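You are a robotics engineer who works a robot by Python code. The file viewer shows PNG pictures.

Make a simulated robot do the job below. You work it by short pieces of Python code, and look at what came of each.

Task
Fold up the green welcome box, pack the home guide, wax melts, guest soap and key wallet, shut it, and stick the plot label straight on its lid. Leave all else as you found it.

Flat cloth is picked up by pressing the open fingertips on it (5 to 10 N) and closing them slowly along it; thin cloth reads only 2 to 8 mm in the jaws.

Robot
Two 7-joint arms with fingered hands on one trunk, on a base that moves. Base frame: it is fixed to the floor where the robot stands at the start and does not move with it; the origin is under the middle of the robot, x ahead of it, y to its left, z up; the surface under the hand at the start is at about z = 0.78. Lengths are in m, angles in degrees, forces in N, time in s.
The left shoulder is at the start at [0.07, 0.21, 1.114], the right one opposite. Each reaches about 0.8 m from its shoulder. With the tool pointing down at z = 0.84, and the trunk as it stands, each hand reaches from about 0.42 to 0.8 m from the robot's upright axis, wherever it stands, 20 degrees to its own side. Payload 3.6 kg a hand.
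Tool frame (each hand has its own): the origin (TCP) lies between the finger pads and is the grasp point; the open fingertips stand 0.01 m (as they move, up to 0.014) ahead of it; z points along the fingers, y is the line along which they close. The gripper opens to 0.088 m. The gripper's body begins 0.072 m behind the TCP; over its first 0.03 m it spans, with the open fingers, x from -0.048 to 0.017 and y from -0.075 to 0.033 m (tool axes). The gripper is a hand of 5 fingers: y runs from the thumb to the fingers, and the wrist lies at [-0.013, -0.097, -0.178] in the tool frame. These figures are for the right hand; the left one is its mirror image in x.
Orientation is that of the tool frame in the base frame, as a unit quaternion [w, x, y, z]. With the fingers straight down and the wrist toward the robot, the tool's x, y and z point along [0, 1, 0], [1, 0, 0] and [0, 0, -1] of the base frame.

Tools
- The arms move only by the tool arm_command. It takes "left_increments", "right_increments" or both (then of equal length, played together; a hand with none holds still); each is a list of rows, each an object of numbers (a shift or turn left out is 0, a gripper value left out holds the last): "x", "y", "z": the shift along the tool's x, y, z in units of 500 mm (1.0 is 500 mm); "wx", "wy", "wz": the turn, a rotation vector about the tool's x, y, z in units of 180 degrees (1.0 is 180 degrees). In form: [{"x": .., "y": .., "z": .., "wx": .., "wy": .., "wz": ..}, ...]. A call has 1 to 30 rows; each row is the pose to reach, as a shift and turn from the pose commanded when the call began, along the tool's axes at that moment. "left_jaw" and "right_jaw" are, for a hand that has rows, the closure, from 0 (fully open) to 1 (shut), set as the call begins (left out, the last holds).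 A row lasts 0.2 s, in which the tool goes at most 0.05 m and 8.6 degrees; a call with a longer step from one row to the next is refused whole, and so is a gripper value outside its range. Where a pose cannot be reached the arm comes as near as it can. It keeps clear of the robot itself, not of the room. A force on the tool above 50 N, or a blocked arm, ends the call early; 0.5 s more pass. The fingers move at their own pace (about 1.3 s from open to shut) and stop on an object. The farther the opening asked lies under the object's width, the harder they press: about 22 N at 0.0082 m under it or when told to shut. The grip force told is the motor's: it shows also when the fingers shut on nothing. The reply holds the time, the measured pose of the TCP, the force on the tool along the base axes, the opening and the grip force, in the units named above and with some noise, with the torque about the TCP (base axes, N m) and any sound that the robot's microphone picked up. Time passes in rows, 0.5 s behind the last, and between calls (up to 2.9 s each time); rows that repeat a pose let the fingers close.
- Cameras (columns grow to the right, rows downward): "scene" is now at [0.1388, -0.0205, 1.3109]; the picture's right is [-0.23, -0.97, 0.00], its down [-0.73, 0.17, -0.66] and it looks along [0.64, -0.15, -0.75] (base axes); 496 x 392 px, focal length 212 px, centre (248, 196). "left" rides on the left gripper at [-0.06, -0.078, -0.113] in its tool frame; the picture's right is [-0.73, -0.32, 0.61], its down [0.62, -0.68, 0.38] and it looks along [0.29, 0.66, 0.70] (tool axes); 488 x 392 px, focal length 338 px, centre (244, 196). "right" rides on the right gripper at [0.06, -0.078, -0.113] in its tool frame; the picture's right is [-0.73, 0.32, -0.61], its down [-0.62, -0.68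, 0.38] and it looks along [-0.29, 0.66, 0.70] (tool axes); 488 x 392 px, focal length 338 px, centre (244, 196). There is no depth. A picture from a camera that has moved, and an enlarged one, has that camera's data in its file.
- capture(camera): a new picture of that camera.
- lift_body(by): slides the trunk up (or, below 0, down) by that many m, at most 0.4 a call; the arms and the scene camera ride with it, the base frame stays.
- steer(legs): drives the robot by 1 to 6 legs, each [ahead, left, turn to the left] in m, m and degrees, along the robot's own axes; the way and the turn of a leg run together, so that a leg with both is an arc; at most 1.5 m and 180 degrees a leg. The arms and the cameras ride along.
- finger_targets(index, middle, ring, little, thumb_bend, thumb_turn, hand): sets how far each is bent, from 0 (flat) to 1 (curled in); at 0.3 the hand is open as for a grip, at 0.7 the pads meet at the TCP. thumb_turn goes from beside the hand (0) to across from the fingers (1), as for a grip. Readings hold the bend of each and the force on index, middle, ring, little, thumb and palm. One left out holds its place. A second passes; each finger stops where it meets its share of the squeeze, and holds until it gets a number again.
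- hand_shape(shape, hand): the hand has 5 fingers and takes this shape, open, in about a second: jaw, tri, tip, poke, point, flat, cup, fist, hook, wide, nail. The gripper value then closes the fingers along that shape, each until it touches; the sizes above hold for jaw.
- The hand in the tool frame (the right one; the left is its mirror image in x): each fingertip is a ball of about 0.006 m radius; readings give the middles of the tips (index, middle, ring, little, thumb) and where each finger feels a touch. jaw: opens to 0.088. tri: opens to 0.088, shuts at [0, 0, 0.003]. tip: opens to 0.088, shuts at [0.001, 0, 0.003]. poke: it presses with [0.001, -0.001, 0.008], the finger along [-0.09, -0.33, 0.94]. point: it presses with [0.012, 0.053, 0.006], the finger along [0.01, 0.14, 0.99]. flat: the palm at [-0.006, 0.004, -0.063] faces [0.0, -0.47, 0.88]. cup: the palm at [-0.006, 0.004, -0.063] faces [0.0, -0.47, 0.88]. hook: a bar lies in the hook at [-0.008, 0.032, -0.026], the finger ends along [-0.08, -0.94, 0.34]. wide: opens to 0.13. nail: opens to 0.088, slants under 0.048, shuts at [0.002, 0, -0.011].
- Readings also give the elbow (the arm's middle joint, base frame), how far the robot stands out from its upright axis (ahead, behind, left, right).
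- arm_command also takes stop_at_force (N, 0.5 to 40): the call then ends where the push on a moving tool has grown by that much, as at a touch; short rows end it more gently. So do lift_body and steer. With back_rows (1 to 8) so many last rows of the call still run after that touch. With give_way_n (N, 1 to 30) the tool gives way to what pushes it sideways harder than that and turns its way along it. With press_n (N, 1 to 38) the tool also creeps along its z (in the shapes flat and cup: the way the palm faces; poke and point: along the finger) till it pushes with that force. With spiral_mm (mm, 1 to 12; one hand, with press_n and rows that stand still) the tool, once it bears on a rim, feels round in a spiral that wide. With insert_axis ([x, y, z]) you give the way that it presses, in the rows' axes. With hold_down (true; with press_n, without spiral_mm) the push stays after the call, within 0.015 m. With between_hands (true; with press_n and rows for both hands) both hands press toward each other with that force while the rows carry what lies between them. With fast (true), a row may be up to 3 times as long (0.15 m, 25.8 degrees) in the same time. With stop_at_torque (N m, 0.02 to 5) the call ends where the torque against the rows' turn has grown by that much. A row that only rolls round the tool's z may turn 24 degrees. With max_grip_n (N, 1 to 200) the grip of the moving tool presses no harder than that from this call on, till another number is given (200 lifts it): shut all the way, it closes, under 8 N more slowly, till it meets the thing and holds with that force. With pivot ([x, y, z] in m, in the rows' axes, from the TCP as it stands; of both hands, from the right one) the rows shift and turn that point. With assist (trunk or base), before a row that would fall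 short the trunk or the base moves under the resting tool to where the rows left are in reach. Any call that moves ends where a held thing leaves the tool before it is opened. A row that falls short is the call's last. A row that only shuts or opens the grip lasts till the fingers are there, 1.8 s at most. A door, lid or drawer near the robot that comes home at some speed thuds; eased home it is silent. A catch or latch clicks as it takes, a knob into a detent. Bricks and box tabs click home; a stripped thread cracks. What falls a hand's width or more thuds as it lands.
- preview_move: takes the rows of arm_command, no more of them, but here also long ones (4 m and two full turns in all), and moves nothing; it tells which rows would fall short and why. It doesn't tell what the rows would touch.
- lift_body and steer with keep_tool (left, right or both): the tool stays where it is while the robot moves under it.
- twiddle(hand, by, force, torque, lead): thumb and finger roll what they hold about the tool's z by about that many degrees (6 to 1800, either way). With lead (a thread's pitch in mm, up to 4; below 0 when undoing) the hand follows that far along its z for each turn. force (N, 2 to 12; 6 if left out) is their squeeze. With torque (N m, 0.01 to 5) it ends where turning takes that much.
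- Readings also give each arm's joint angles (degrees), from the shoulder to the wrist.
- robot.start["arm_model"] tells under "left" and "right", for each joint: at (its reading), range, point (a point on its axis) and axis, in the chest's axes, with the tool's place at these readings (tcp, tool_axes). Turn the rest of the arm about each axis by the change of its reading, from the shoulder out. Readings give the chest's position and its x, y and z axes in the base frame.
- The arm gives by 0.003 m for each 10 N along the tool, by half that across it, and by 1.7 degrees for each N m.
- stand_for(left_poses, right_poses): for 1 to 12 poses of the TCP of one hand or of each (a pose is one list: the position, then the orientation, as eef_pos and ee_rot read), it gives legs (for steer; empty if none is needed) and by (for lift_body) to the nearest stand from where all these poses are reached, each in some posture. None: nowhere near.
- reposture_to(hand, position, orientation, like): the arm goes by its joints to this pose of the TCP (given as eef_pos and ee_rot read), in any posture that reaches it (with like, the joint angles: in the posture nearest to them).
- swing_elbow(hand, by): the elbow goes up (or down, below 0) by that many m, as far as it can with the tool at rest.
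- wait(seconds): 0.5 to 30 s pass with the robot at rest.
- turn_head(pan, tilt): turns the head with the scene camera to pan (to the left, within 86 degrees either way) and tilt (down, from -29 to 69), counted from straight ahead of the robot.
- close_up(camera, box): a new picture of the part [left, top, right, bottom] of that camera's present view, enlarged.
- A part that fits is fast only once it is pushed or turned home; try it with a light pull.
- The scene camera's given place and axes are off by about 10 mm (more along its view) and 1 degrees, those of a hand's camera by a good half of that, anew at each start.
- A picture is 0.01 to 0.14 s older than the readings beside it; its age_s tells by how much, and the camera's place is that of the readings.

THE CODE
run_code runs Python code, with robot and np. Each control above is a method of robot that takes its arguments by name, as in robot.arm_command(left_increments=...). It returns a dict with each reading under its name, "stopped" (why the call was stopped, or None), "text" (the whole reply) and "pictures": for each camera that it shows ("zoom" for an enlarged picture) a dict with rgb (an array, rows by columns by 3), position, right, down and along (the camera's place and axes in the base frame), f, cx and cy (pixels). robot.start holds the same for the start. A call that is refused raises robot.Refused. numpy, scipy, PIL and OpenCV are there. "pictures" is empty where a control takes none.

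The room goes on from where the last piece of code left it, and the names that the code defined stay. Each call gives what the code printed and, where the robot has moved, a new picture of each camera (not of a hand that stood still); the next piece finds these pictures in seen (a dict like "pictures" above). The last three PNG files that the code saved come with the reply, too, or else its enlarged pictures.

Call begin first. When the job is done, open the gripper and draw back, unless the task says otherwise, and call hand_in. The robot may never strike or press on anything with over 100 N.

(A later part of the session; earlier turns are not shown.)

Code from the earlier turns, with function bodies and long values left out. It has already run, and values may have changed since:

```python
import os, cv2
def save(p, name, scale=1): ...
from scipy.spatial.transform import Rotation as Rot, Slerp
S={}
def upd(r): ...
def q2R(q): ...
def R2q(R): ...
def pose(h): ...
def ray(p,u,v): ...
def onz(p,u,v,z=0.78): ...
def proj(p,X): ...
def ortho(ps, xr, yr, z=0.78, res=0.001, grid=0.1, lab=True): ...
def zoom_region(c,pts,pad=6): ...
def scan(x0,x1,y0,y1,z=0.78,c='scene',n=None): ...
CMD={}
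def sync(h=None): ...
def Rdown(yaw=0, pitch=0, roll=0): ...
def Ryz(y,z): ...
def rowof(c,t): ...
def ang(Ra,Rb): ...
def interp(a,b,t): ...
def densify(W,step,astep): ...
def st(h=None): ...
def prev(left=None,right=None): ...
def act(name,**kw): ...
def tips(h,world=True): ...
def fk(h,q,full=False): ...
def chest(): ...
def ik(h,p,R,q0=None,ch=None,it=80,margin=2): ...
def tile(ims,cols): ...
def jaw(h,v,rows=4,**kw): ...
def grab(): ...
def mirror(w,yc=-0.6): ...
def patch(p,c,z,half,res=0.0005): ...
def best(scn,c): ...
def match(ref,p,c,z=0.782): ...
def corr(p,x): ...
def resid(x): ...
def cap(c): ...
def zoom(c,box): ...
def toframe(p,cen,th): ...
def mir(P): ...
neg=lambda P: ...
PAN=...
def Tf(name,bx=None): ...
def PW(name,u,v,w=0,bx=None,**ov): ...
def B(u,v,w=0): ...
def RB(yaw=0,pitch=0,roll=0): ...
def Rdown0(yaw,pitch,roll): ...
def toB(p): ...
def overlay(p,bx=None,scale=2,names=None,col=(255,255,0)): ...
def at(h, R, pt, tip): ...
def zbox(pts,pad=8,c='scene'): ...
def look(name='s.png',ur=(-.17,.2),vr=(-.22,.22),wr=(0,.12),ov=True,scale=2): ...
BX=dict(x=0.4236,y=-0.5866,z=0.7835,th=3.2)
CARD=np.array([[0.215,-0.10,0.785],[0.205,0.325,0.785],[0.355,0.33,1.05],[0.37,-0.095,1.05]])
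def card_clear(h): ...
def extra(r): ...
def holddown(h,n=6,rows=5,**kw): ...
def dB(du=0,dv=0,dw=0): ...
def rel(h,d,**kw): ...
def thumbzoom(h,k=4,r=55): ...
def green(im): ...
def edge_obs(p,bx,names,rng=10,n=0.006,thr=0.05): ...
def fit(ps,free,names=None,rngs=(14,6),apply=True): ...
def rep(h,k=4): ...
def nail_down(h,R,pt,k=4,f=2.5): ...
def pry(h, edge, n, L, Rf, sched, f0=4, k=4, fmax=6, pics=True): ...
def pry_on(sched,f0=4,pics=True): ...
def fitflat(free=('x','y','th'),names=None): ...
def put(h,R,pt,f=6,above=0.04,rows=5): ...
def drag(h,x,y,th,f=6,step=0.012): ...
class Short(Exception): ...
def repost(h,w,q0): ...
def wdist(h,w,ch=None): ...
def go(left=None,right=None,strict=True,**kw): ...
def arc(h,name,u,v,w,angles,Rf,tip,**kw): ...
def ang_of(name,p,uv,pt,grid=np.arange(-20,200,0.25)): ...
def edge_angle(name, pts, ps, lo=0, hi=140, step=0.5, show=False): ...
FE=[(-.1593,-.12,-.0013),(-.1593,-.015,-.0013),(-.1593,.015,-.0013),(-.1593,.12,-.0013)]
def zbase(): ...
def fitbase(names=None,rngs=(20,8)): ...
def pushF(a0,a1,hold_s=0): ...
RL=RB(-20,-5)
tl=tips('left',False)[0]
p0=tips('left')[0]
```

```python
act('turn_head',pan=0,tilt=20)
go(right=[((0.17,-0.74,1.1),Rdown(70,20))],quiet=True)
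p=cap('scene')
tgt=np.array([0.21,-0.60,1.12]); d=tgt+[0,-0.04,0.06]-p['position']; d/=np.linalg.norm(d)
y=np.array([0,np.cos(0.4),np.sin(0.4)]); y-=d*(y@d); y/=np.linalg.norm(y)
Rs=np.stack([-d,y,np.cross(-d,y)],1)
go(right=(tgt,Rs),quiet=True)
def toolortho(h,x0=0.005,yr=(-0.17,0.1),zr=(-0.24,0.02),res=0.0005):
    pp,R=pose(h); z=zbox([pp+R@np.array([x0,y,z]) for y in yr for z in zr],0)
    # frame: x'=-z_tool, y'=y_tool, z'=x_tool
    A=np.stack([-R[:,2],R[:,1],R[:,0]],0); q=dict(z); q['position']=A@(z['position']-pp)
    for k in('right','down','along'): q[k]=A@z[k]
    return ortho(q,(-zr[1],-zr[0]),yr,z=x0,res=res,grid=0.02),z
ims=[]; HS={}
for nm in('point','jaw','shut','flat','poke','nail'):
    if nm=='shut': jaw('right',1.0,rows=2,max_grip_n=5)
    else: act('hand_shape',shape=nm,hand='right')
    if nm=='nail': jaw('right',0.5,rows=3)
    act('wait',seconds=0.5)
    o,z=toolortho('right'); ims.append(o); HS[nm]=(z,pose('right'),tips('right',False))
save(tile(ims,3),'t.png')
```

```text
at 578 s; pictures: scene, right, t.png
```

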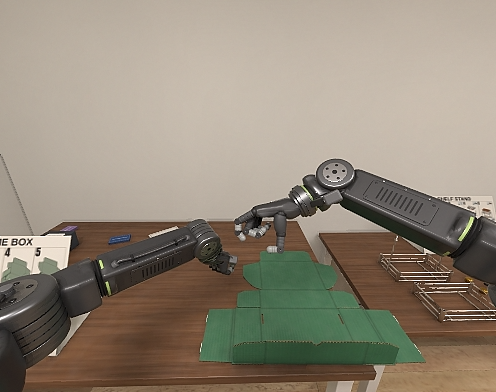

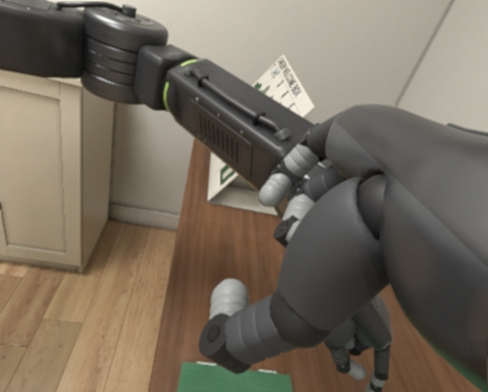

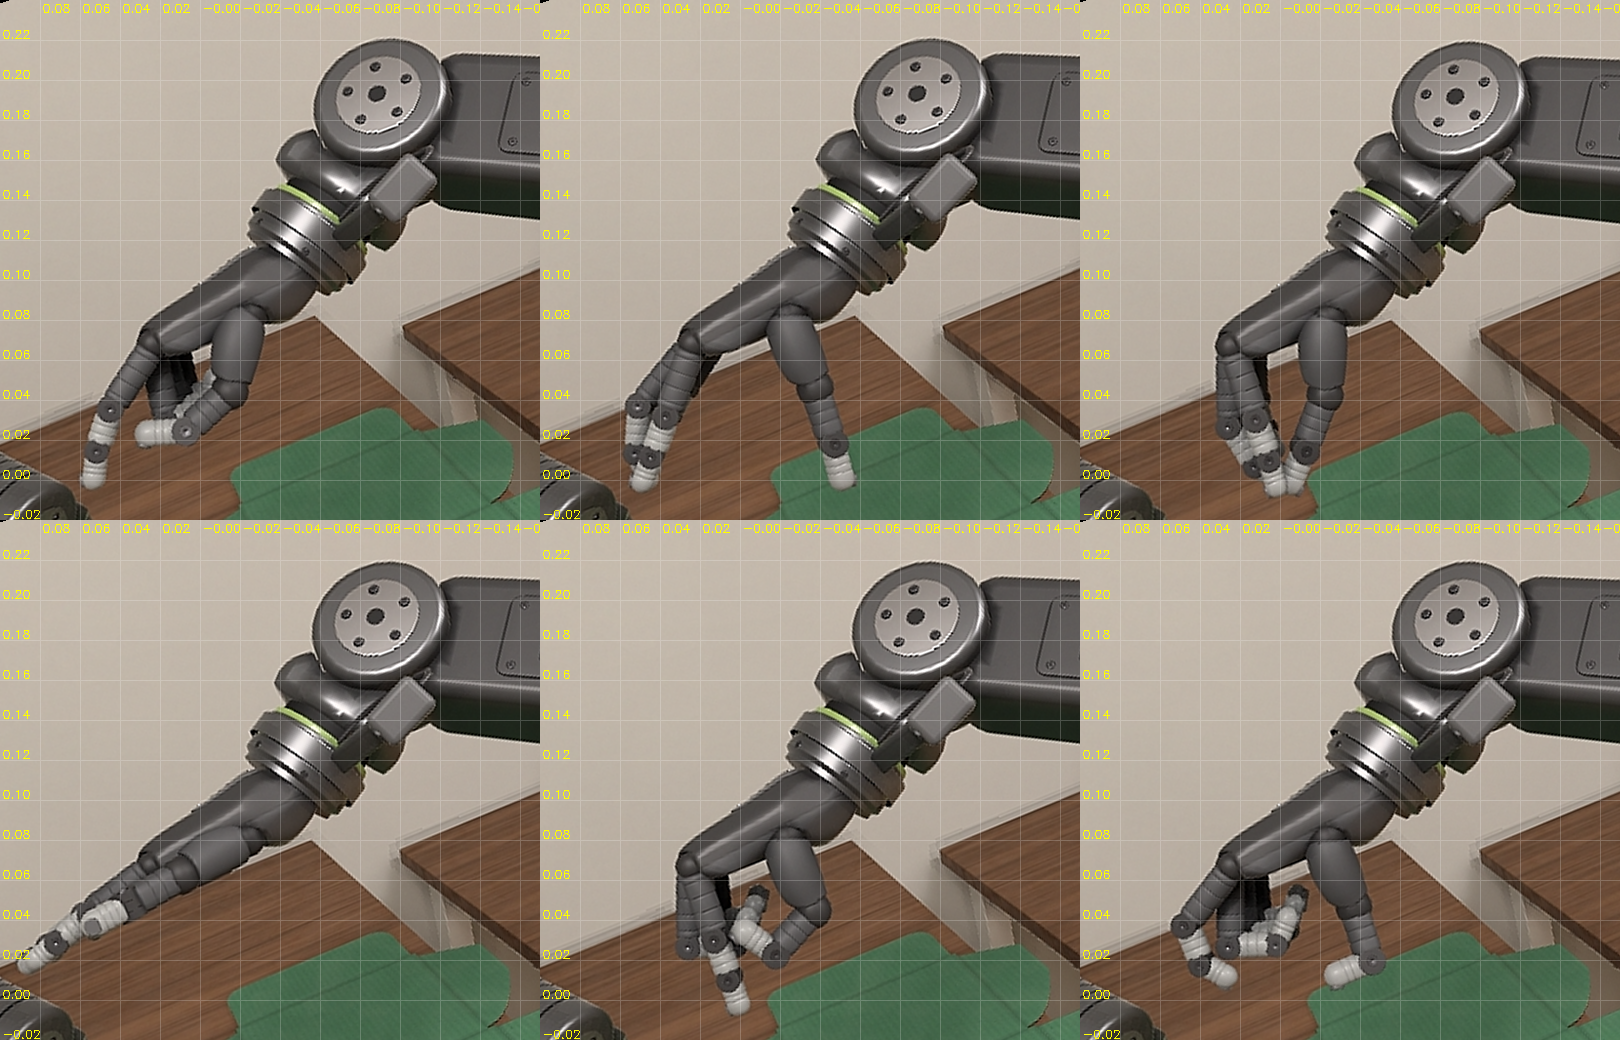

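```python
lib3=r'''
from scipy.optimize import brentq
MCP=np.array([[0.006,0.025,-0.0685],[-0.009,0.028,-0.071],[-0.023,0.023,-0.073],[-0.036,0.014,-0.075],[0.003,-0.027,-0.081]])
LEN=[(.039,.022,.014),(.043,.025,.015),(.041,.024,.015),(.033,.018,.014),(.035,.031,.018)]
RAD=[(.008,.0075,.0068,.006)]*4+[(.013,.0095,.0075,.0067)]
FN=['index','middle','ring','little','thumb']
def chain(k,tip):
    L=LEN[k]; d=tip-MCP[k]; D=np.linalg.norm(d); e=d/D
    def pts(b):
        a=np.array([0,b,b*(1.7 if k<4 else 2.2)]); return np.cumsum(np.stack([np.array(L)*np.cos(a),np.array(L)*np.sin(a)],1),0)
    b=0 if D>=sum(L) else brentq(lambda b:np.linalg.norm(pts(b)[-1])-D,0,1.9) if np.linalg.norm(pts(1.9)[-1])<D else 1.9
    P=pts(b); P=P*max(1,D/sum(L)); a=np.arctan2(P[-1,1],P[-1,0]); P=P@np.array([[np.cos(a),-np.sin(a)],[np.sin(a),np.cos(a)]])
    n=np.cross([1,0,0],e) if k<4 else -np.cross([1,0,0],e); n/=np.linalg.norm(n)
    return np.array([MCP[k]]+[MCP[k]+e*x+n*y for x,y in P])
def handmodel(h,tp=None):
    tp=np.array(tips(h,False) if tp is None else tp,float).copy()
    if h=='left': tp[:,0]*=-1
    C=[];Rr=[];N=[]
    for k in range(5):
        J=chain(k,tp[k])
        for i in range(3):
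            for t in np.linspace(0,1,5 if i<2 else 3)[:-1]:
                C.append(J[i]*(1-t)+J[i+1]*t); Rr.append(RAD[k][i]*(1-t)+RAD[k][i+1]*t); N.append(FN[k]+str(i))
        C.append(J[3]); Rr.append(RAD[k][3]); N.append(FN[k]+'tip')
    for x in(0.004,-0.013,-0.031):
        for t in np.linspace(0,1,6):
            C.append([x,0.018*(1-t)-0.035*t,-0.072*(1-t)-0.1*t]); Rr.append(0.011*(1-t)+0.018*t); N.append('palm')
    for c,r,n in(([-.013,-.056,-.122],.034,'ring_'),([-.013,-.072,-.145],.033,'ring_'),([-.013,-.097,-.178],.045,'wrist'),([.064,-.086,-.121],.019,'cam'),([.035,-.07,-.118],.01,'cam')):
        C.append(c); Rr.append(r); N.append(n)
    C=np.array(C)
    if h=='left': C[:,0]*=-1
    return C,np.array(Rr),np.array(N)
def polydist(X,R,t,poly):
    L=(X-t)@R; P=np.array(poly); Q=np.roll(P,-1,0); xy=L[:,:2]
    e=Q-P; s=np.clip(((xy[:,None]-P)*e).sum(-1)/(e*e).sum(-1),0,1); d2=np.linalg.norm(xy[:,None]-(P+s[...,None]*e),axis=-1).min(1)
    cr=((P[:,1]>xy[:,None,1])!=(Q[:,1]>xy[:,None,1]))&(xy[:,None,0]<P[:,0]+e[:,0]*(xy[:,None,1]-P[:,1])/(e[:,1]+1e-12))
    d2[cr.sum(1)%2==1]=0
    return np.hypot(d2,L[:,2]+0.0013)-0.0013
def boxdist(X,c,half,th=2.6):
    L=np.abs((X-c)@Rot.from_euler('z',th,degrees=True).as_matrix())-half
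    return np.linalg.norm(np.maximum(L,0),axis=1)+np.minimum(L.max(1),0)
OBST={'table':(np.array([0.565,-0.212,0.7665]),np.array([0.39,0.675,0.014])),'table2':(np.array([0.72,-1.6,0.68]),np.array([0.34,0.58,0.02])),'racks':(np.array([0.6,-1.42,0.77]),np.array([0.2,0.2,0.09]))}
def world_spheres(h,w,hm,pts=None):
    X=hm[0]@w[1].T+w[0]; r=hm[1]; N=hm[2]
    if pts is not None:
        X=np.r_[X,np.linspace(pts[3],pts[5],9)[:-1],np.linspace(pts[1],pts[3],7)]; r=np.r_[r,np.linspace(0.058,0.042,8),[0.06]*7]; N=np.r_[N,['fore']*8,['upper']*7]
    return X,r,N
def clear(sp,bx=None,thr=0.008,other=None,skip=()):
    X,r,N=sp; out=[]
    D={n:polydist(X,*Tf(n,bx),PAN[n][3])-r for n in PAN}
    for n,(c,hf) in OBST.items(): D[n]=boxdist(X,c,hf)-r
    if other is not None: D['other']=(np.linalg.norm(X[:,None]-other[0][None],axis=-1)-other[1][None]).min(1)-r
    e1=CARD[1]-CARD[0]; e2=CARD[3]-CARD[0]; l1,l2=np.linalg.norm(e1),np.linalg.norm(e2); e1=e1/l1; e2=e2-e1*(e2@e1); e2/=np.linalg.norm(e2)
    D['card']=polydist(X,np.stack([e1,e2,np.cross(e1,e2)],1),CARD[0],[(0,0),(l1,0),(l1,l2),(0,l2)])-r-0.02
    for n,d in D.items():
        if n in skip: continue
        for g in sorted(set(x[:3]+('T' if x.endswith('tip') else '') for x in N[d<thr])):
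            m=np.array([(x[:3]+('T' if x.endswith('tip') else ''))==g for x in N]); out.append(f"{n}/{N[m][np.argmin(d[m])]}:{d[m].min()*1000:.0f}")
    return out
def simpath(h,W,bxs=None,hm=None,ch=None,q0=None,other=None,thr=0.008,show=True,skip=()):
    hm=handmodel(h) if hm is None else hm; q=q0; res=[]
    for i,w in enumerate(W):
        q,e,pts=ik(h,*w,q0=q,ch=ch,margin=3); res.append((q,e,pts))
        if show: print(i,np.round(q).astype(int),f'e={e*1000:.0f}',' '.join(clear(world_spheres(h,w,hm,pts),None if bxs is None else bxs[i],thr,other,skip)))
    return res
def CH(x,y,z,th=0): return (np.array([x,y,z]),Rot.from_euler('z',th,degrees=True).as_matrix())
def nowspheres(h):
    c,Cc=chest(); return world_spheres(h,pose(h),handmodel(h),fk(h,S[h+'_joint angles'],True)[2]@Cc.T+c)
def mirt(t): return np.array(t)*[-1,1,1]
'''
open('lib3.py','w').write(lib3); exec(lib3)
ims=[]
for nm in HS:
    z,w,tp=HS[nm]; X,r,N=world_spheres('right',w,handmodel('right',tp)); im=z['rgb'].copy()
    for x,rr in zip(X,r): cv2.circle(im,tuple(int(i) for i in proj(z,x)[0]),int(rr*z['f']/((x-z['position'])@z['along'])),(255,255,0),1)
    ims.append(im)
save(tile(ims,3),'t.png')
TP={k:v[2] for k,v in HS.items()}
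TP['nthumb']=np.array([[0.004,-0.004,-0.036],[-0.0068,-0.0036,-0.0397],[-0.021,-0.0062,-0.0457],[-0.031,-0.007,-0.0507],[0.001,-0.0285,-0.0118]])
TP['sthumb']=TP['nthumb'].copy(); TP['sthumb'][4]=[0.0003,-0.0505,0.001]
```

```text
at 578 s; pictures: t.png
```

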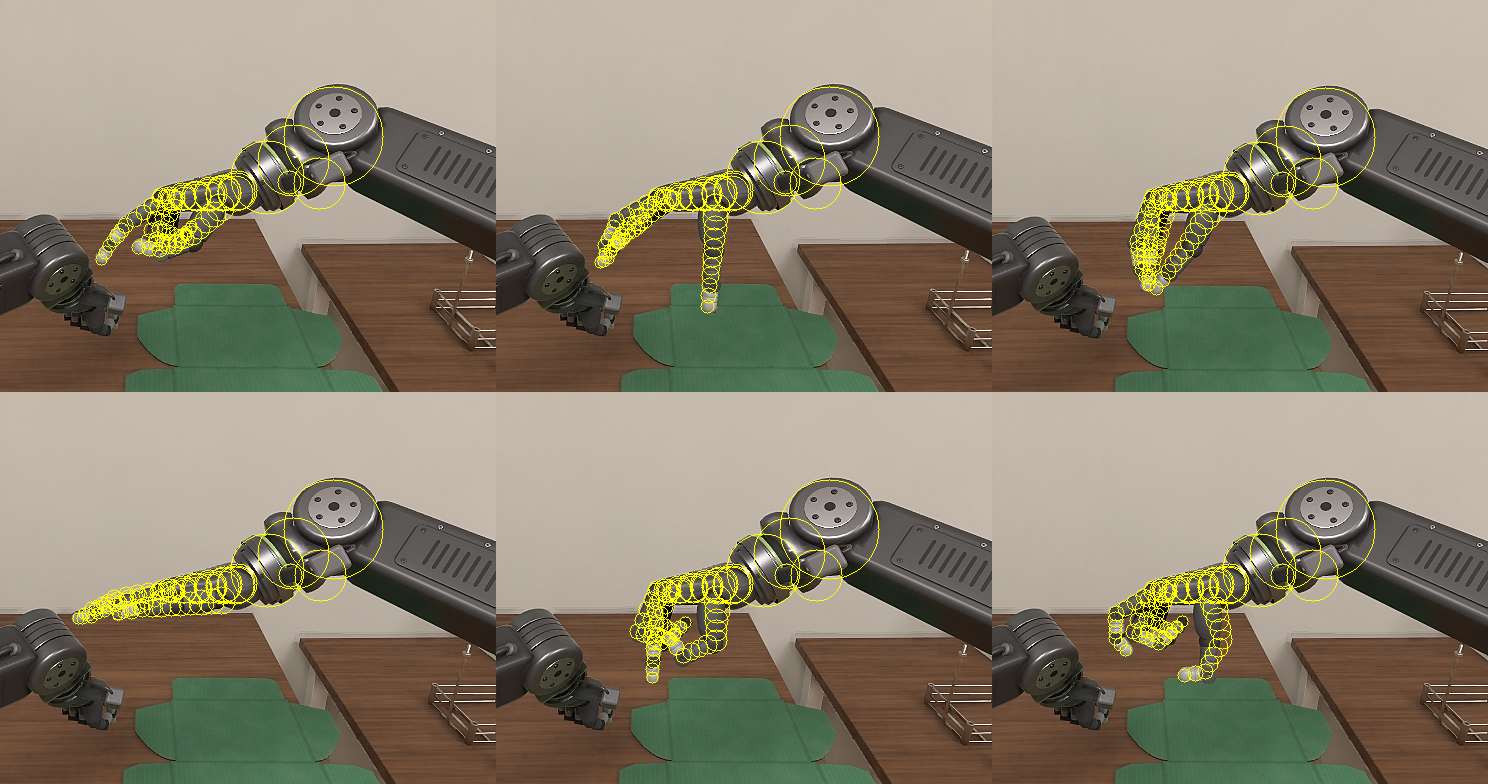

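```python
def Rfinger(h,d,up,fdir=(0.04,0.73,0.68)):
    # tool orientation with the tool-frame direction fdir along world d, and the thumb side (x for right, -x for left) towards up
    f=np.array(fdir,float); s=np.array([1.,0,0])
    if h=='left': f[0]*=-1; s*=-1
    f/=np.linalg.norm(f); s=s-f*(s@f); s/=np.linalg.norm(s)
    d=np.array(d,float); d/=np.linalg.norm(d); u=np.array(up,float); u=u-d*(u@d); u/=np.linalg.norm(u)
    return np.stack([d,u,np.cross(d,u)],1)@np.stack([f,s,np.cross(f,s)],0)
TP['stick']=np.array([[0.009,0.080,-0.0195],[-0.0076,-0.0061,-0.0431],[-0.022,-0.0083,-0.049],[-0.0315,-0.0094,-0.0498],[0.0108,0.0011,-0.0322]])
hmS=handmodel('right',TP['stick']); tS=TP['stick'][0]
def lidpose(a,v=-0.105,u=0.215,flex=10,w=-0.0095):
    bx=dict(BX,B=a,lid=flex*min(1,a/15),dR=18*min(1,a/15))
    R,t=Tf('lid',bx); s=min(a/90,1)
    d=R@np.array([0.25*(1-s)+0.0*s,1,-0.36]); up=dB(0,0,1)*(1-0.3*s)+R[:,0]*0.3*s+R[:,2]*0.5*(1-s)
    return at('right',Rfinger('right',d,up),R@np.array([u,v,w])+t,tS),bx
A=[0,15,30,50,70,90,105,116]
W=[lidpose(a)[0] for a in A]; bxs=[lidpose(a)[1] for a in A]
for ch in [CH(-0.10,-0.75,1.10),CH(-0.12,-0.85,1.05)]:
    print(ch[0]); simpath('right',W,bxs,hmS,ch,q0=[90,30,-100,80,100,-40,-60],thr=0.005)
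bxf=bxs[-1]
for shape in('shut','jaw'):
  hm=handmodel('left',mirt(TP[shape]))
  for yaw,pit,u in [(-20,0,-0.03),(-20,15,-0.03),(-20,15,-0.015),(-40,10,-0.03),(-40,20,-0.03),(-60,0,-0.03),(-80,0,-0.035)]:
    w=(B(u,0.0,0.009),RB(yaw,pit)); print(shape,yaw,pit,u,end=' '); simpath('left',[w],[bxf],hm,CH(-0.10,-0.75,1.10),q0=[80,50,-100,110,70,-50,30],thr=0.004,skip=('base','table'))
```

```text
[-0.1  -0.75  1.1 ]
0 [ 62  34 -88  47 159 -67 -17] e=0 eBR/middle2:-8 eBR/middletip:-2 eBR/ring2:1 eBR/ringtip:1 lid/index2:-3 lid/indextip:1 dR/index1:-8 dR/middle0:-4 table/index2:-11 table/indextip:-12 table/middle1:-5
1 [ 59  42 -83  61 161 -58 -20] e=0 eBR/little2:-4 eBR/littletip:-6 eBR/middle1:4 eBR/ring1:-7 eBR/ringtip:-0 lid/index2:-2 lid/indextip:1 dR/index0:-6 dR/middle1:-4 dR/palm:3
2 [ 57  47 -78  71 161 -55 -19] e=0 eBR/little1:-7 eBR/littletip:3 eBR/ring1:0 lid/index2:-1 lid/indextip:1 dR/index0:-6 dR/middle0:-7 dR/palm:2 dR/ring1:4
3 [ 51  53 -71  83 161 -51 -17] e=0 eBR/little0:3 lid/index2:-0 lid/indextip:1 dR/index0:-6 dR/middle0:-7 dR/palm:0 dR/ring0:2
4 [ 41  58 -61  95 161 -49 -16] e=0 lid/index2:-0 lid/indextip:1 dR/index0:-7 dR/middle0:-5 dR/palm:-2 dR/ring0:5
5 [ 26  61 -49 104 161 -48 -18] e=0 lid/index2:-0 lid/indextip:1 dR/index0:-8 dR/middle0:-4 dR/palm:-4
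6 [ 14  60 -40 106 161 -51 -27] e=0 lid/index2:-0 lid/indextip:1 dR/index0:-8 dR/middle0:-2 dR/palm:-5
7 [  9  58 -37 105 161 -55 -34] e=0 lid/index2:-0 lid/indextip:1 dR/index0:-8 dR/middle0:-1 dR/palm:-5
[-0.12 -0.85  1.05]
0 [ 67  28 -88  55 155 -56  -5] e=0 eBR/middle2:-8 eBR/middletip:-2 eBR/ring2:1 eBR/ringtip:1 lid/index2:-3 lid/indextip:1 dR/index1:-8 dR/middle0:-4 table/index2:-11 table/indextip:-12 table/middle1:-5
1 [ 65  34 -84  68 156 -46  -8] e=0 eBR/little2:-4 eBR/littletip:-6 eBR/middle1:4 eBR/ring1:-7 eBR/ringtip:-0 lid/index2:-2 lid/indextip:1 dR/index0:-6 dR/middle1:-4 dR/palm:3
2 [ 65  39 -82  76 158 -42  -9] e=0 eBR/little1:-7 eBR/littletip:3 eBR/ring1:0 lid/index2:-1 lid/indextip:1 dR/index0:-6 dR/middle0:-7 dR/palm:2 dR/ring1:4
3 [ 63  44 -79  88 160 -37  -9] e=0 eBR/little0:3 lid/index2:-0 lid/indextip:1 dR/index0:-6 dR/middle0:-7 dR/palm:0 dR/ring0:2
4 [ 57  50 -74  99 161 -33  -9] e=0 lid/index2:-0 lid/indextip:1 dR/index0:-7 dR/middle0:-5 dR/palm:-2 dR/ring0:5
5 [ 48  53 -67 109 161 -30 -11] e=0 lid/index2:-0 lid/indextip:1 dR/index0:-8 dR/middle0:-4 dR/palm:-4
6 [ 37  53 -60 113 161 -32 -21] e=0 lid/index2:-0 lid/indextip:1 dR/index0:-8 dR/middle0:-2 dR/palm:-5
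7 [ 29  52 -56 113 161 -35 -28] e=0 lid/index2:-0 lid/indextip:1 dR/index0:-8 dR/middle0:-1 dR/palm:-5
shut -20 0 -0.03 0 [  85   24 -114  130   31  -78  101] e=0 T/fore:-9
shut -20 15 -0.03 0 [ 108   -2 -144  134   17  -78  147] e=0 F/palm:-2 F/thumb0:-9 T/fore:-21
shut -20 15 -0.015 0 [ 102    7 -139  132   15  -78  135] e=0 F/palm:1 F/ring_:1 T/fore:-19
shut -40 10 -0.03 0 [ 64  38 -99 134  14 -65  71] e=0 F/thumb0:4
shut -40 20 -0.03 0 [ 55  42 -97 135  -3 -61  72] e=0 F/palm:-6 F/ring_:-5 F/thumb0:-7
shut -60 0 -0.03 0 [  75   37 -102  127   43  -52   44] e=0 lid/fore:-17 lid/ring_:0 lid/wrist:-21 T/fore:-16 T/wrist:-21 dL/fore:-14 dL/wrist:-10
shut -80 0 -0.035 0 [  78   38 -103  122   63  -42   12] e=0 lid/fore:-25 lid/ring_:-16 lid/wrist:-44 T/fore:-20 T/wrist:-32 dL/fore:-34 dL/wrist:-29
jaw -20 0 -0.03 0 [  85   24 -114  130   31  -78  101] e=0 F/thumb2:-1 F/thumbtip:-3 T/fore:-9
jaw -20 15 -0.03 0 [ 108   -2 -144  134   17  -78  147] e=0 F/palm:-2 F/thumb0:-9 F/thumbtip:1 T/fore:-21
jaw -20 15 -0.015 0 [ 102    7 -139  132   15  -78  135] e=0 F/palm:1 F/ring_:1 T/fore:-19
jaw -40 10 -0.03 0 [ 64  38 -99 134  14 -65  71] e=0 F/thumb0:3
jaw -40 20 -0.03 0 [ 55  42 -97 135  -3 -61  72] e=0 F/palm:-6 F/ring_:-5 F/thumb0:-7
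jaw -60 0 -0.03 0 [  75   37 -102  127   43  -52   44] e=0 lid/fore:-17 lid/ring_:0 lid/wrist:-21 T/fore:-16 T/wrist:-21 dL/fore:-14 dL/wrist:-10
jaw -80 0 -0.035 0 [  78   38 -103  122   63  -42   12] e=0 lid/fore:-25 lid/ring_:-16 lid/wrist:-44 T/fore:-20 T/wrist:-32 dL/fore:-34 dL/wrist:-29
at 578 s; pictures: none, as the robot has not moved
```

```python
def lidpose(a,v=-0.105,u=0.225,flex=10,w=-0.0095,yaw=75,pit=30):
    bx=dict(BX,B=a,lid=flex*min(1,a/15),dR=18*min(1,a/15))
    R,t=Tf('lid',bx)
    return at('right',RB(yaw,pit),R@np.array([u,v,w])+t,tS),bx
L=[lidpose(0,v=-0.19,u=0.245,w=-0.022,pit=35,yaw=80),lidpose(0,v=-0.148,u=0.25,w=-0.022,pit=35,yaw=80),lidpose(8,v=-0.148,u=0.25,w=-0.008,pit=35,yaw=80),lidpose(15,v=-0.13,u=0.24,w=-0.007,pit=33,yaw=80)]+[lidpose(a,u=0.225-0.02*(a>60)) for a in (30,50,70,90,105,116)]
W=[l[0] for l in L]; bxs=[l[1] for l in L]
for ch in [CH(-0.10,-0.80,1.05),CH(-0.14,-0.85,1.0)]:
    print(ch[0]); r_=simpath('right',W,bxs,hmS,ch,q0=[90,30,-100,80,100,-40,-60],thr=0.005); print(r_[1][2][3])
bxf=bxs[-1]
for shape in('shut','jaw'):
  hm=handmodel('left',mirt(TP[shape]))
  for yaw,pit,u in [(-25,0,-0.03),(-35,5,-0.03),(-40,10,-0.025),(-45,8,-0.03)]:
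    w=(B(u,-0.02,0.009),RB(yaw,pit)); print(shape,yaw,pit,u,end=' '); simpath('left',[w],[bxf],hm,CH(-0.14,-0.85,1.0),q0=[80,50,-100,110,70,-50,30],thr=0.008,skip=('base','table'))
```

```text
[-0.1  -0.8   1.05]
0 [  64   17  -72    6  150  -78 -114] e=34 racks/wrist:4
1 [  64   13  -72    6  150  -78 -113] e=31 dR/index1:1 table/indextip:1
2 [  68   14  -76    6  152  -78 -109] e=17 dR/index1:-2 dR/indextip:5
3 [  69   24  -79   29  152  -72 -101] e=0 dR/index1:-0 dR/indextip:3
4 [ 70  40 -83  66 148 -49 -85] e=0 lid/index2:-5 lid/indextip:1 dR/index1:-8 dR/middle0:4 dR/palm:-3
5 [ 74  48 -85  81 146 -43 -77] e=0 lid/index2:-5 lid/indextip:1 dR/index1:-6 dR/palm:-3
6 [ 74  56 -87  95 144 -37 -74] e=0 eBR/thumb2:3 lid/index2:-3 lid/indextip:1 dR/index2:-3 dR/palm:1
7 [ 75  62 -89 107 141 -33 -70] e=0 lid/index2:-1 lid/indextip:1 dR/index2:-1 dR/palm:4
8 [ 74  67 -90 114 140 -29 -69] e=0 lid/index2:1 lid/indextip:1 dR/index2:1
9 [ 73  70 -91 119 139 -27 -70] e=0 lid/index2:1 lid/indextip:1 dR/index2:2 dR/middle1:4
[ 0.2344 -1.0907  0.9198]
[-0.14 -0.85  1.  ]
0 [  70   12  -70    5  146  -78 -108] e=41 racks/wrist:4
1 [  70    8  -70    5  146  -77 -107] e=44 dR/index1:1 table/indextip:1
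2 [  74    9  -70    5  145  -78 -103] e=30 dR/index1:-2 dR/indextip:5
3 [ 76   7 -73   5 145 -78 -99] e=10 dR/index1:-0 dR/indextip:3
4 [ 80   5 -93   5 161 -78 -93] e=32 lid/index2:-5 lid/indextip:1 dR/index1:-8 dR/middle0:4 dR/palm:-3
5 [ 84   4 -94   5 161 -78 -87] e=69 lid/index2:-5 lid/indextip:1 dR/index1:-6 dR/palm:-3
6 [ 83   2 -95   5 161 -78 -86] e=113 eBR/thumb2:3 lid/index2:-3 lid/indextip:1 dR/index2:-3 dR/palm:1
7 [ 83   1 -96   5 161 -78 -83] e=154 lid/index2:-1 lid/indextip:1 dR/index2:-1 dR/palm:4
8 [ 82   0 -97   5 161 -78 -83] e=183 lid/index2:1 lid/indextip:1 dR/index2:1
9 [ 80   0 -97   5 161 -78 -84] e=202 lid/index2:1 lid/indextip:1 dR/index2:2 dR/middle1:4
[ 0.2109 -1.1137  0.8925]
shut -25 0 -0.03 0 [ 87  48 -94 136  50 -73  71] e=0 
shut -35 5 -0.03 0 [ 85  53 -94 138  46 -63  62] e=0 
shut -40 10 -0.025 0 [ 83  56 -94 138  42 -55  57] e=0 F/palm:7 F/ring_:6
shut -45 8 -0.03 0 [ 84  57 -95 137  49 -52  49] e=0 
jaw -25 0 -0.03 0 [ 87  48 -94 136  50 -73  71] e=0 F/thumb2:1 F/thumbtip:-1
jaw -35 5 -0.03 0 [ 85  53 -94 138  46 -63  62] e=0 F/thumb2:4 F/thumbtip:4
jaw -40 10 -0.025 0 [ 83  56 -94 138  42 -55  57] e=0 F/palm:7 F/ring_:6
jaw -45 8 -0.03 0 [ 84  57 -95 137  49 -52  49] e=0 F/thumb0:7
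at 578 s; pictures: none, as the robot has not moved
```

```python
ch=CH(-0.10,-0.82,1.04)
for yaw in(55,62,70):
  for pit in(22,28,34):
    L=[lidpose(0,v=-0.148,u=0.255,w=-0.031+(pit-22)*0.0007,pit=pit,yaw=yaw)]
    print(yaw,pit,end=' '); r_=simpath('right',[l[0] for l in L],[l[1] for l in L],hmS,ch,q0=[90,30,-100,80,100,-40,-60],thr=0.012)
```

```text
55 22 0 [ 62  39 -81  66 129 -29 -67] e=0 R3/cam:3 dR/index0:1 table/index2:5 table/indextip:1
55 28 0 [ 56  38 -73  64 135 -30 -78] e=0 R3/cam:5 dR/index0:1 table/index2:6 table/indextip:1
55 34 0 [ 51  35 -65  61 140 -32 -88] e=0 dR/index1:1 table/index2:6 table/indextip:1
62 22 0 [ 63  34 -79  55 135 -41 -79] e=0 dR/index0:1 table/index2:6 table/indextip:1
62 28 0 [ 58  33 -73  52 140 -42 -87] e=0 dR/index0:2 table/index2:6 table/indextip:1
62 34 0 [ 55  30 -67  48 145 -45 -95] e=0 dR/index1:1 table/index2:6 table/indextip:1
70 22 0 [ 65  26 -77  37 139 -56 -90] e=0 dR/index0:2 table/index2:6 table/indextip:1
70 28 0 [ 62  23 -73  31 143 -59 -97] e=0 dR/index1:2 table/index2:6 table/indextip:1
70 34 0 [  61   18  -68   21  147  -65 -105] e=0 dR/index1:1 table/index2:7 table/indextip:1
at 578 s; pictures: none, as the robot has not moved
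```

```python
act('turn_head',pan=0,tilt=50)
go(right=((0.13,-0.80,1.08),Rdown(55,25)),left=((0.14,-0.50,1.05),Rdown(-40,8)),step=0.04,quiet=True)
act('hand_shape',shape='poke',hand='right'); act('finger_targets',index=0.0,hand='right'); act('wait',seconds=0.5)
act('hand_shape',shape='jaw',hand='left'); jaw('left',1.0,rows=2,max_grip_n=8)
print(tips('right',False))
def drive(x,y,th=0):
    c,Cc=chest(); h=np.degrees(np.arctan2(Cc[1,0],Cc[0,0])); d=Cc[:2,:2].T@(np.array([x,y])-c[:2])
    r=act('steer',legs=[[float(d[0]),float(d[1]),float(th-h)]]); print('at',S['chest position'],S['robot x, y, heading'])
    return r
def trunk(z): 
    act('lift_body',by=float(z-S['chest position'][2]))
drive(-0.29,-0.82); drive(-0.10,-0.82); trunk(1.04)
st(); fitbase()
look(ur=(-.1,.39),vr=(-.3,.3),wr=(0,.08));
```

```text
[[ 0.0045  0.0039  0.004 ]
 [-0.0083 -0.0028 -0.0391]
 [-0.0211 -0.0059 -0.0456]
 [-0.0312 -0.0069 -0.0497]
 [ 0.006  -0.0005 -0.0335]]
at [-0.289, -0.8147, 1.1124] [-0.2915, -0.8123, -0.0]
at [-0.1043, -0.8202, 1.1118] [-0.1073, -0.8178, -0.1]
left: p=[ 0.3272 -0.7228  0.9776] dcmd=[0. 0. 0.]mm/0.0deg F=[0.2, -1.0, -0.7] ff=[0.0, 0.1, 0.0, 0.0, 0.1, 0.1] gap=0.0 q=[96.6, 57.9, -75.4, 132.3, 79.0, -65.8, 39.4]
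right: p=[ 0.3114 -1.0231  1.0112] dcmd=[0. 0. 0.]mm/0.0deg F=[0.5, 0.6, 0.4] ff=[0.1, 0.0, 0.0, 0.0, 0.0, 0.1] gap=0.0235 q=[112.4, 87.9, -93.2, 129.9, 117.2, -43.3, -15.3]
fit 417 pts, med 0.29 {'x': 0.3027, 'y': -0.7521, 'th': 1.1}
at 596 s; pictures: scene, right, left, s.png
```

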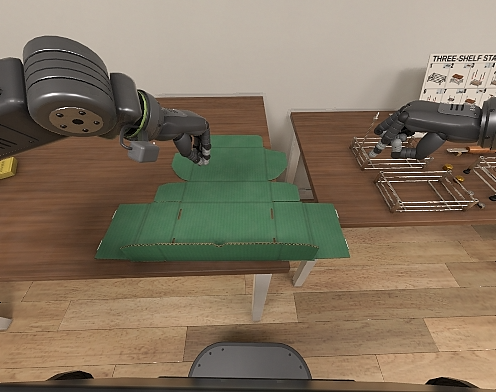

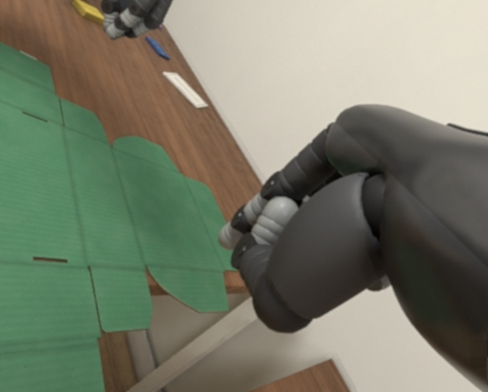

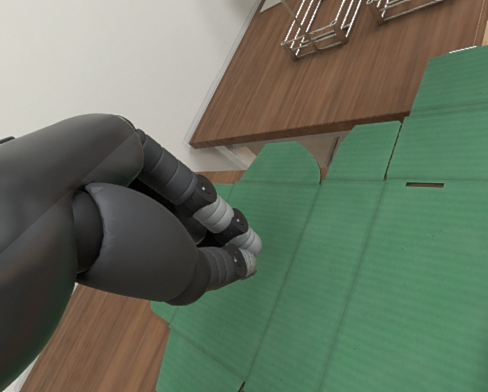

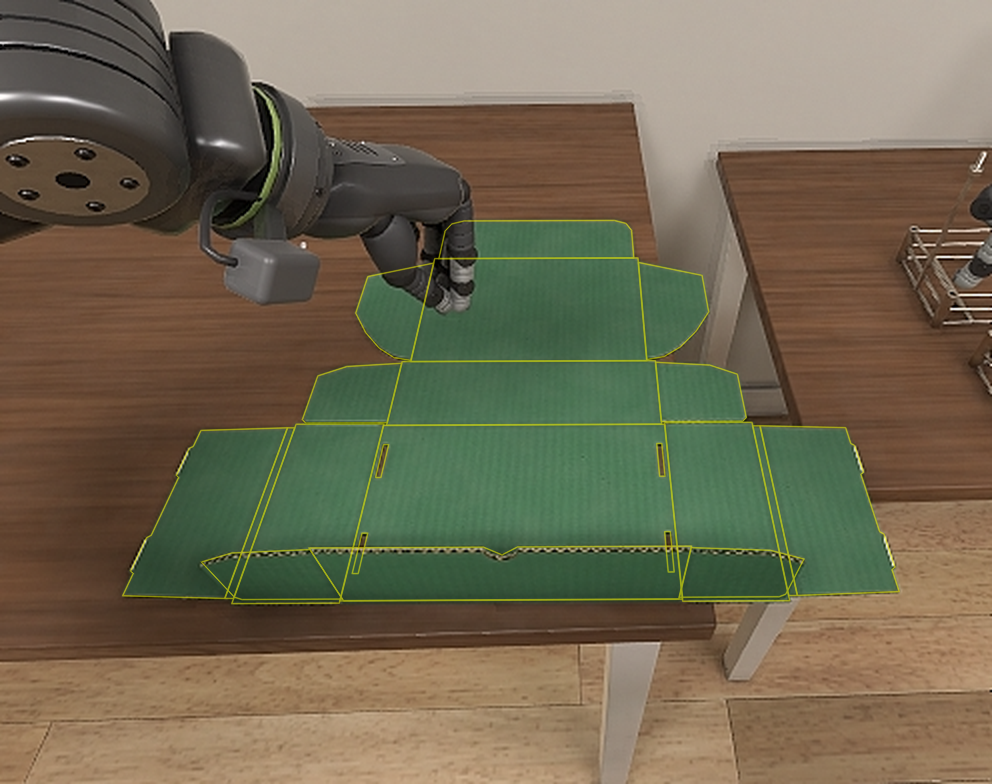

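```python
print(tips('right',False),S['right_bend'],S['right_shape'])
r=act('finger_targets',index=0.0,hand='right'); print(tips('right',False)[0],S['right_bend'])
act('wait',seconds=1); print(tips('right',False)[0],S['right_bend'])
print([l for l in r['text'].split('\n') if l.startswith('right')])
```

```text
[[ 0.0036  0.0039  0.0041]
 [-0.0083 -0.0028 -0.0391]
 [-0.0211 -0.0059 -0.0456]
 [-0.0312 -0.0069 -0.0497]
 [ 0.006  -0.0005 -0.0335]] [0.67, 0.93, 0.95, 0.95, 1.0, 1.0] fingers
[0.0036 0.0039 0.0041] [0.67, 0.93, 0.95, 0.95, 1.0, 1.0]
[0.0036 0.0039 0.0041] [0.67, 0.93, 0.95, 0.95, 1.0, 1.0]
['right_eef_pos: [0.3117, -1.0231, 1.0109]', 'right_ee_rot: [0.064, 0.299, 0.93, 0.206]', 'right_ft_force: [-0.5, -0.1, 0.1]', 'right_mean force: [0.0, -0.02, 0.06]', 'right_wrist_torque: [-0.01, 0.03, -0.01]', 'right_finger_gap: 0.0237', 'right_grip_force: 0.1', 'right_shape: fingers', 'right_bend: [0.67, 0.93, 0.95, 0.95, 1.0, 1.0]', 'right_finger forces: [0.0, 0.0, 0.0, 0.0, 0.1, 0.1]', 'right_fingertips: [[0.0036, 0.0039, 0.0041], [-0.0083, -0.0028, -0.0391], [-0.0211, -0.0059, -0.0456], [-0.0312, -0.0069, -0.0497], [0.006, -0.0005, -0.0335]]', 'right_joint angles: [112.4, 87.9, -93.2, 129.9, 117.2, -43.2, -15.4]', 'right_elbow: [0.0002, -1.3393, 1.0574]']
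at 598 s; pictures: scene
```

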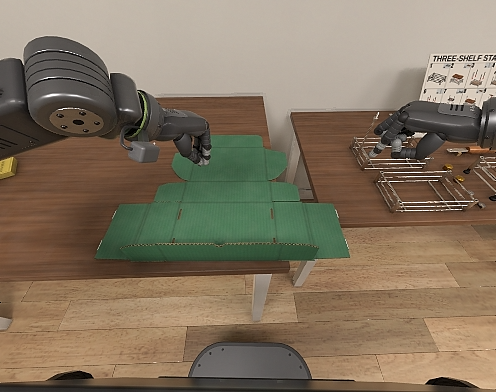

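```python
r=act('finger_targets',index=0.03,hand='right'); print(tips('right',False)[0],S['right_bend'])
if S['right_bend'][0]>0.5:
    act('hand_shape',shape='point',hand='right'); print(tips('right',False)[[0,4]],S['right_bend'])
    r=act('finger_targets',index=0.03,hand='right'); print(tips('right',False)[[0,4]],S['right_bend'])
    act('wait',seconds=1); print(tips('right',False),S['right_bend'])
```

```text
[0.0033 0.0051 0.0039] [0.66, 0.93, 0.95, 0.95, 1.0, 1.0]
[[ 0.0113  0.0512  0.0026]
 [ 0.016   0.028  -0.0232]] [0.28, 0.97, 0.97, 0.95, 1.0, 0.57]
[[ 0.0059  0.0456  0.0039]
 [ 0.0146  0.025  -0.0224]] [0.33, 1.0, 1.0, 1.0, 0.98, 0.87]
[[ 0.0071  0.0521  0.0008]
 [-0.0076 -0.0066 -0.0488]
 [-0.0212 -0.0077 -0.0512]
 [-0.0313 -0.0077 -0.0561]
 [ 0.0146  0.025  -0.0224]] [0.29, 1.0, 1.0, 1.0, 0.98, 0.87]
at 604 s; pictures: scene
```

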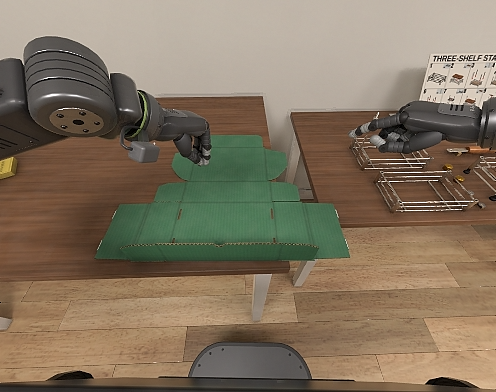

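```python
def stick(h,tb=0.7,tt=0.6):
    act('hand_shape',shape='flat',hand=h)
    act('finger_targets',middle=0.92,ring=0.92,little=0.92,hand=h); act('wait',seconds=1.5)
    print(tips(h,False),S[h+'_bend'])
stick('right')
act('finger_targets',thumb_bend=0.9,thumb_turn=0.5,hand='right'); act('wait',seconds=1.5); print(tips('right',False),S['right_bend'],S['right_finger forces'])
pp,R=pose('right'); save(zbox([pp+R@np.array([0,y,z]) for y in(-0.1,0.1) for z in(-0.13,0.03)]),'z.png',2)
```

```text
[[ 0.0089  0.079  -0.0184]
 [-0.0099  0.055   0.007 ]
 [-0.0297  0.0445  0.0023]
 [-0.0518  0.0351 -0.0141]
 [ 0.0348  0.0481 -0.0415]] [0.03, 0.25, 0.34, 0.44, 0.33, 0.08]
[[ 0.0089  0.079  -0.0184]
 [-0.0093  0.0198  0.0096]
 [-0.0233  0.0102 -0.0001]
 [-0.0491  0.0148 -0.0151]
 [ 0.0347  0.0352 -0.0286]] [0.03, 0.52, 0.66, 0.6, 0.93, 0.32] [0.1, 0.0, 0.0, 0.0, 0.1, 0.0]
at 610 s; pictures: scene, right, z.png
```

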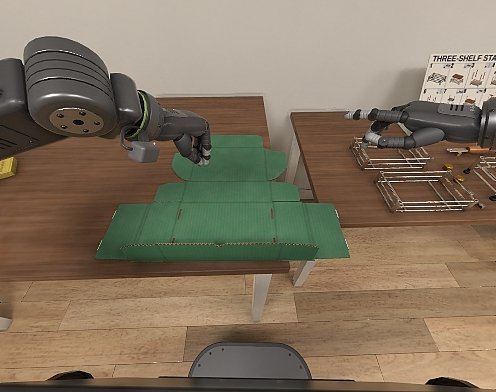

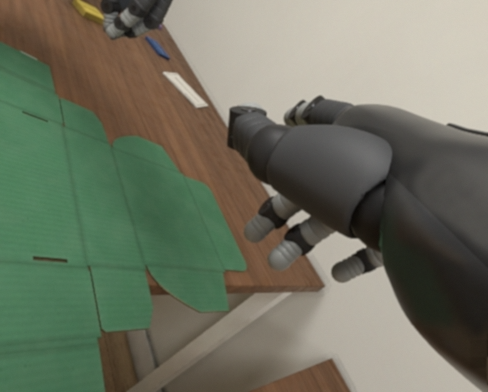

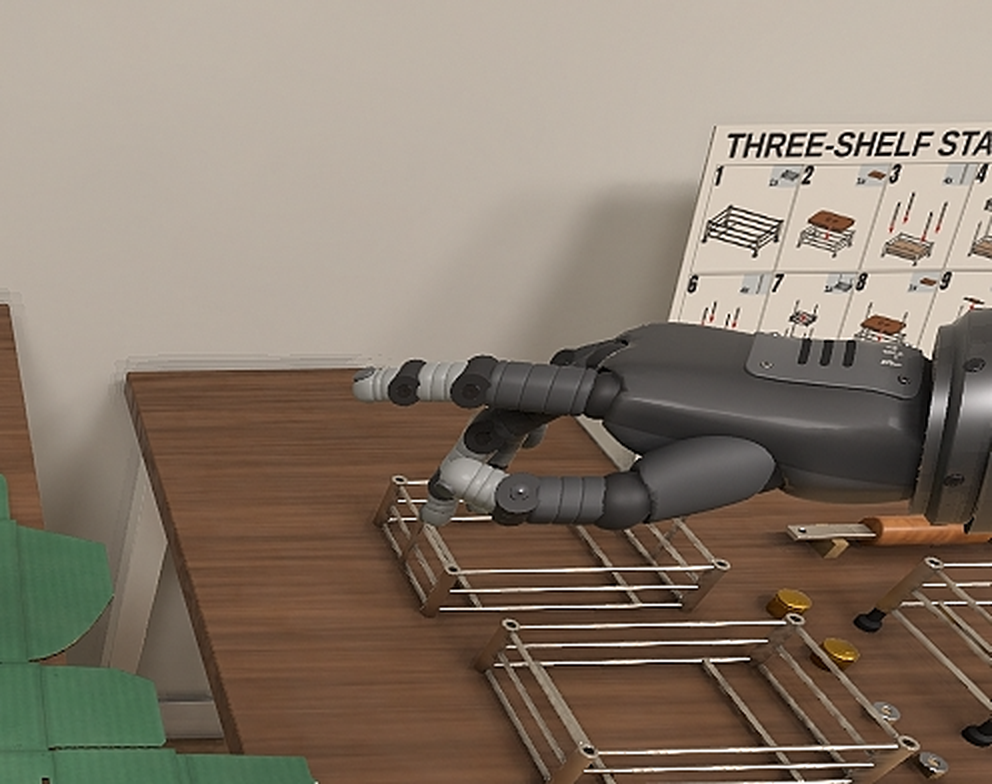

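```python
def griplim(h,n): upd(robot.arm_command(**{h+'_increments':[{}]},max_grip_n=n))
griplim('right',200)
act('finger_targets',middle=0.92,ring=0.92,little=0.92,thumb_bend=0.9,thumb_turn=0.5,index=0.03,hand='right'); act('wait',seconds=1); print(tips('right',False),S['right_bend'],S['right_finger forces'])
act('wait',seconds=1); print(tips('right',False),S['right_bend'],S['right_finger forces'])
```

```text
[[ 0.0089  0.079  -0.0184]
 [-0.008  -0.0121 -0.0343]
 [-0.0195 -0.0134 -0.0397]
 [-0.0348 -0.014  -0.0453]
 [ 0.0339  0.0221 -0.0217]] [0.03, 0.91, 0.92, 0.92, 0.95, 0.59] [0.0, 0.0, 0.1, 0.0, 0.1, 0.0]
[[ 0.0089  0.079  -0.0184]
 [-0.0077 -0.0117 -0.0355]
 [-0.0195 -0.0134 -0.0397]
 [-0.0348 -0.014  -0.0453]
 [ 0.0339  0.0221 -0.0217]] [0.03, 0.92, 0.92, 0.92, 0.95, 0.59] [0.1, 0.1, 0.0, 0.0, 0.0, 0.1]
at 615 s; pictures: scene, right
```

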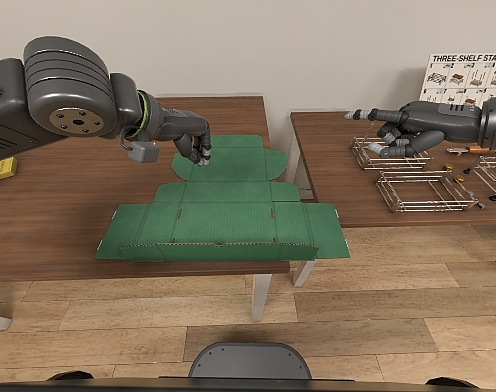

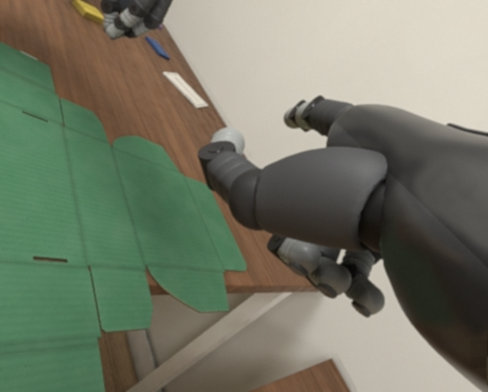

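```python
act('finger_targets',thumb_bend=0.97,thumb_turn=0.88,hand='right'); act('wait',seconds=1); print(tips('right',False),S['right_finger forces'])
TP['stick']=tips('right',False); hmS=handmodel('right'); tS=TP['stick'][0]
put('left',RB(-42,7),B(-0.022,-0.03,0),f=20,above=0.11,rows=8)
print(clear(nowspheres('left'),skip=('base','table')))
L=[lidpose(0,v=-0.205,u=0.225,w=0.06,pit=30,yaw=62),lidpose(0,v=-0.197,u=0.228,w=-0.028,pit=30,yaw=62),lidpose(0,v=-0.152,u=0.252,w=-0.028,pit=30,yaw=62),lidpose(6,v=-0.15,u=0.25,w=-0.012,pit=30,yaw=62),lidpose(14,v=-0.135,u=0.25,w=-0.004,pit=30,yaw=64)]+[lidpose(a,u=0.225-0.02*(a>60),yaw=66+a*0.08,w=-0.011) for a in (30,50,70,90,105,116)]
simpath('right',[l[0] for l in L],[l[1] for l in L],hmS,other=nowspheres('left'),thr=0.006);
```

```text
[[ 0.0089  0.079  -0.0184]
 [-0.0077 -0.0117 -0.0355]
 [-0.0195 -0.0134 -0.0397]
 [-0.0348 -0.014  -0.0453]
 [ 0.0142  0.0279 -0.0237]] [0.0, 0.0, 0.1, 0.1, 0.0, 0.0]
  > stopped in row 5 (left hand): the force on the tool changed by as much as was asked; the commanded pose now lies on the row's line, as far along as the tool got
  > []
left: p=[ 0.2829 -0.7821  0.792 ] dcmd=[0. 0. 0.]mm/0.0deg F=[-2.4, 3.3, 20.2] ff=[0.0, 6.8, 0.1, 0.0, 23.6, 0.0] gap=0.0 q=[73.2, 47.4, -92.6, 139.0, 33.6, -63.1, 60.8]
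[]
0 [ 71  49 -87  70 154 -40 -86] e=0 
1 [ 61  41 -83  56 158 -43 -98] e=0 
2 [ 63  33 -84  50 157 -42 -97] e=0 dR/index1:4 table/indextip:5
3 [ 67  37 -87  59 155 -38 -90] e=0 dR/index1:-6
4 [ 72  39 -89  65 153 -37 -84] e=0 dR/index0:-9 dR/indextip:1
5 [ 76  42 -92  76 151 -34 -80] e=0 lid/index2:-6 lid/indextip:2 dR/index0:-9 dR/middle0:-1 dR/palm:-6
6 [ 81  48 -95  87 150 -32 -74] e=0 lid/index2:-5 lid/indextip:2 dR/index1:-8 dR/middle0:4 dR/palm:-9 dR/thumb2:5 dR/thumbtip:4
7 [ 83  55 -97  99 147 -28 -72] e=0 lid/index2:-3 lid/indextip:2 dR/index1:-4 dR/palm:-3 dR/thumb2:-1 dR/thumbtip:-4
8 [  86   60 -100  108  145  -26  -69] e=0 lid/index2:0 lid/indextip:2 dR/index2:0 dR/palm:3 dR/thumb2:-6 dR/thumbtip:-7
9 [  86   64 -101  115  144  -24  -69] e=0 lid/index2:2 lid/indextip:2 dR/index2:2 dR/thumb2:-5 dR/thumbtip:-4
10 [  85   66 -102  119  143  -23  -70] e=0 lid/index2:3 lid/indextip:2 dR/index2:4 dR/thumb2:-4 dR/thumbtip:-3
at 622 s; pictures: scene, right, left
```

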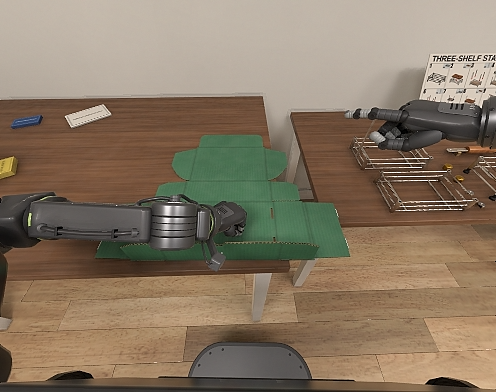

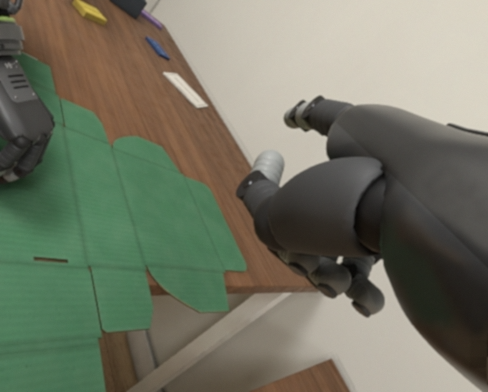

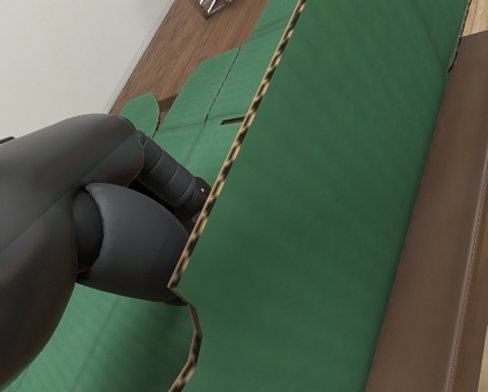

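```python
go(right=[L[0][0],L[1][0]],step=0.03,quiet=True); rep('right',0)
go(right=[L[2][0]],step=0.008,quiet=True); rep('right',0)
ims=[cap('right')]
for k in(3,4,5):
    go(right=[L[k][0]],step=0.006,hold=2,quiet=True); rep('right',0); ims.append(cap('right'))
save(tile(ims,2),'t.png')
BX.update(B=25,lid=10,dR=18)
look(ur=(-.1,.39),vr=(-.3,.3),wr=(0,.15));
```

```text
[ 0.2289 -0.1979 -0.0282] F [-0.1, 0.8, 0.1] ff [0.1, 0.0, 0.1, 0.1, 0.1, 0.0] other [-2.6, 2.0, 18.3]
[ 0.2537 -0.1516 -0.0271] F [-0.5, 0.4, -0.7] ff [0.0, 0.0, 0.1, 0.0, 0.1, 0.1] other [-2.6, 1.7, 17.9]
[ 0.2514 -0.1492  0.0152] F [0.2, -1.0, -2.3] ff [1.4, 0.0, 0.0, 0.1, 0.0, 0.1] other [-2.8, 3.5, 18.9]
[ 0.2401 -0.1375  0.0383] F [1.0, -0.7, -0.6] ff [1.8, 0.0, 0.0, 0.1, 0.0, 0.0] other [-2.8, 2.8, 18.5]
[ 0.2058 -0.103   0.0783] F [3.8, -1.1, -1.6] ff [3.0, 0.1, 0.0, 0.0, 0.1, 0.2] other [-2.5, 2.8, 18.1]
at 637 s; pictures: scene, right, t.png, s.png
```

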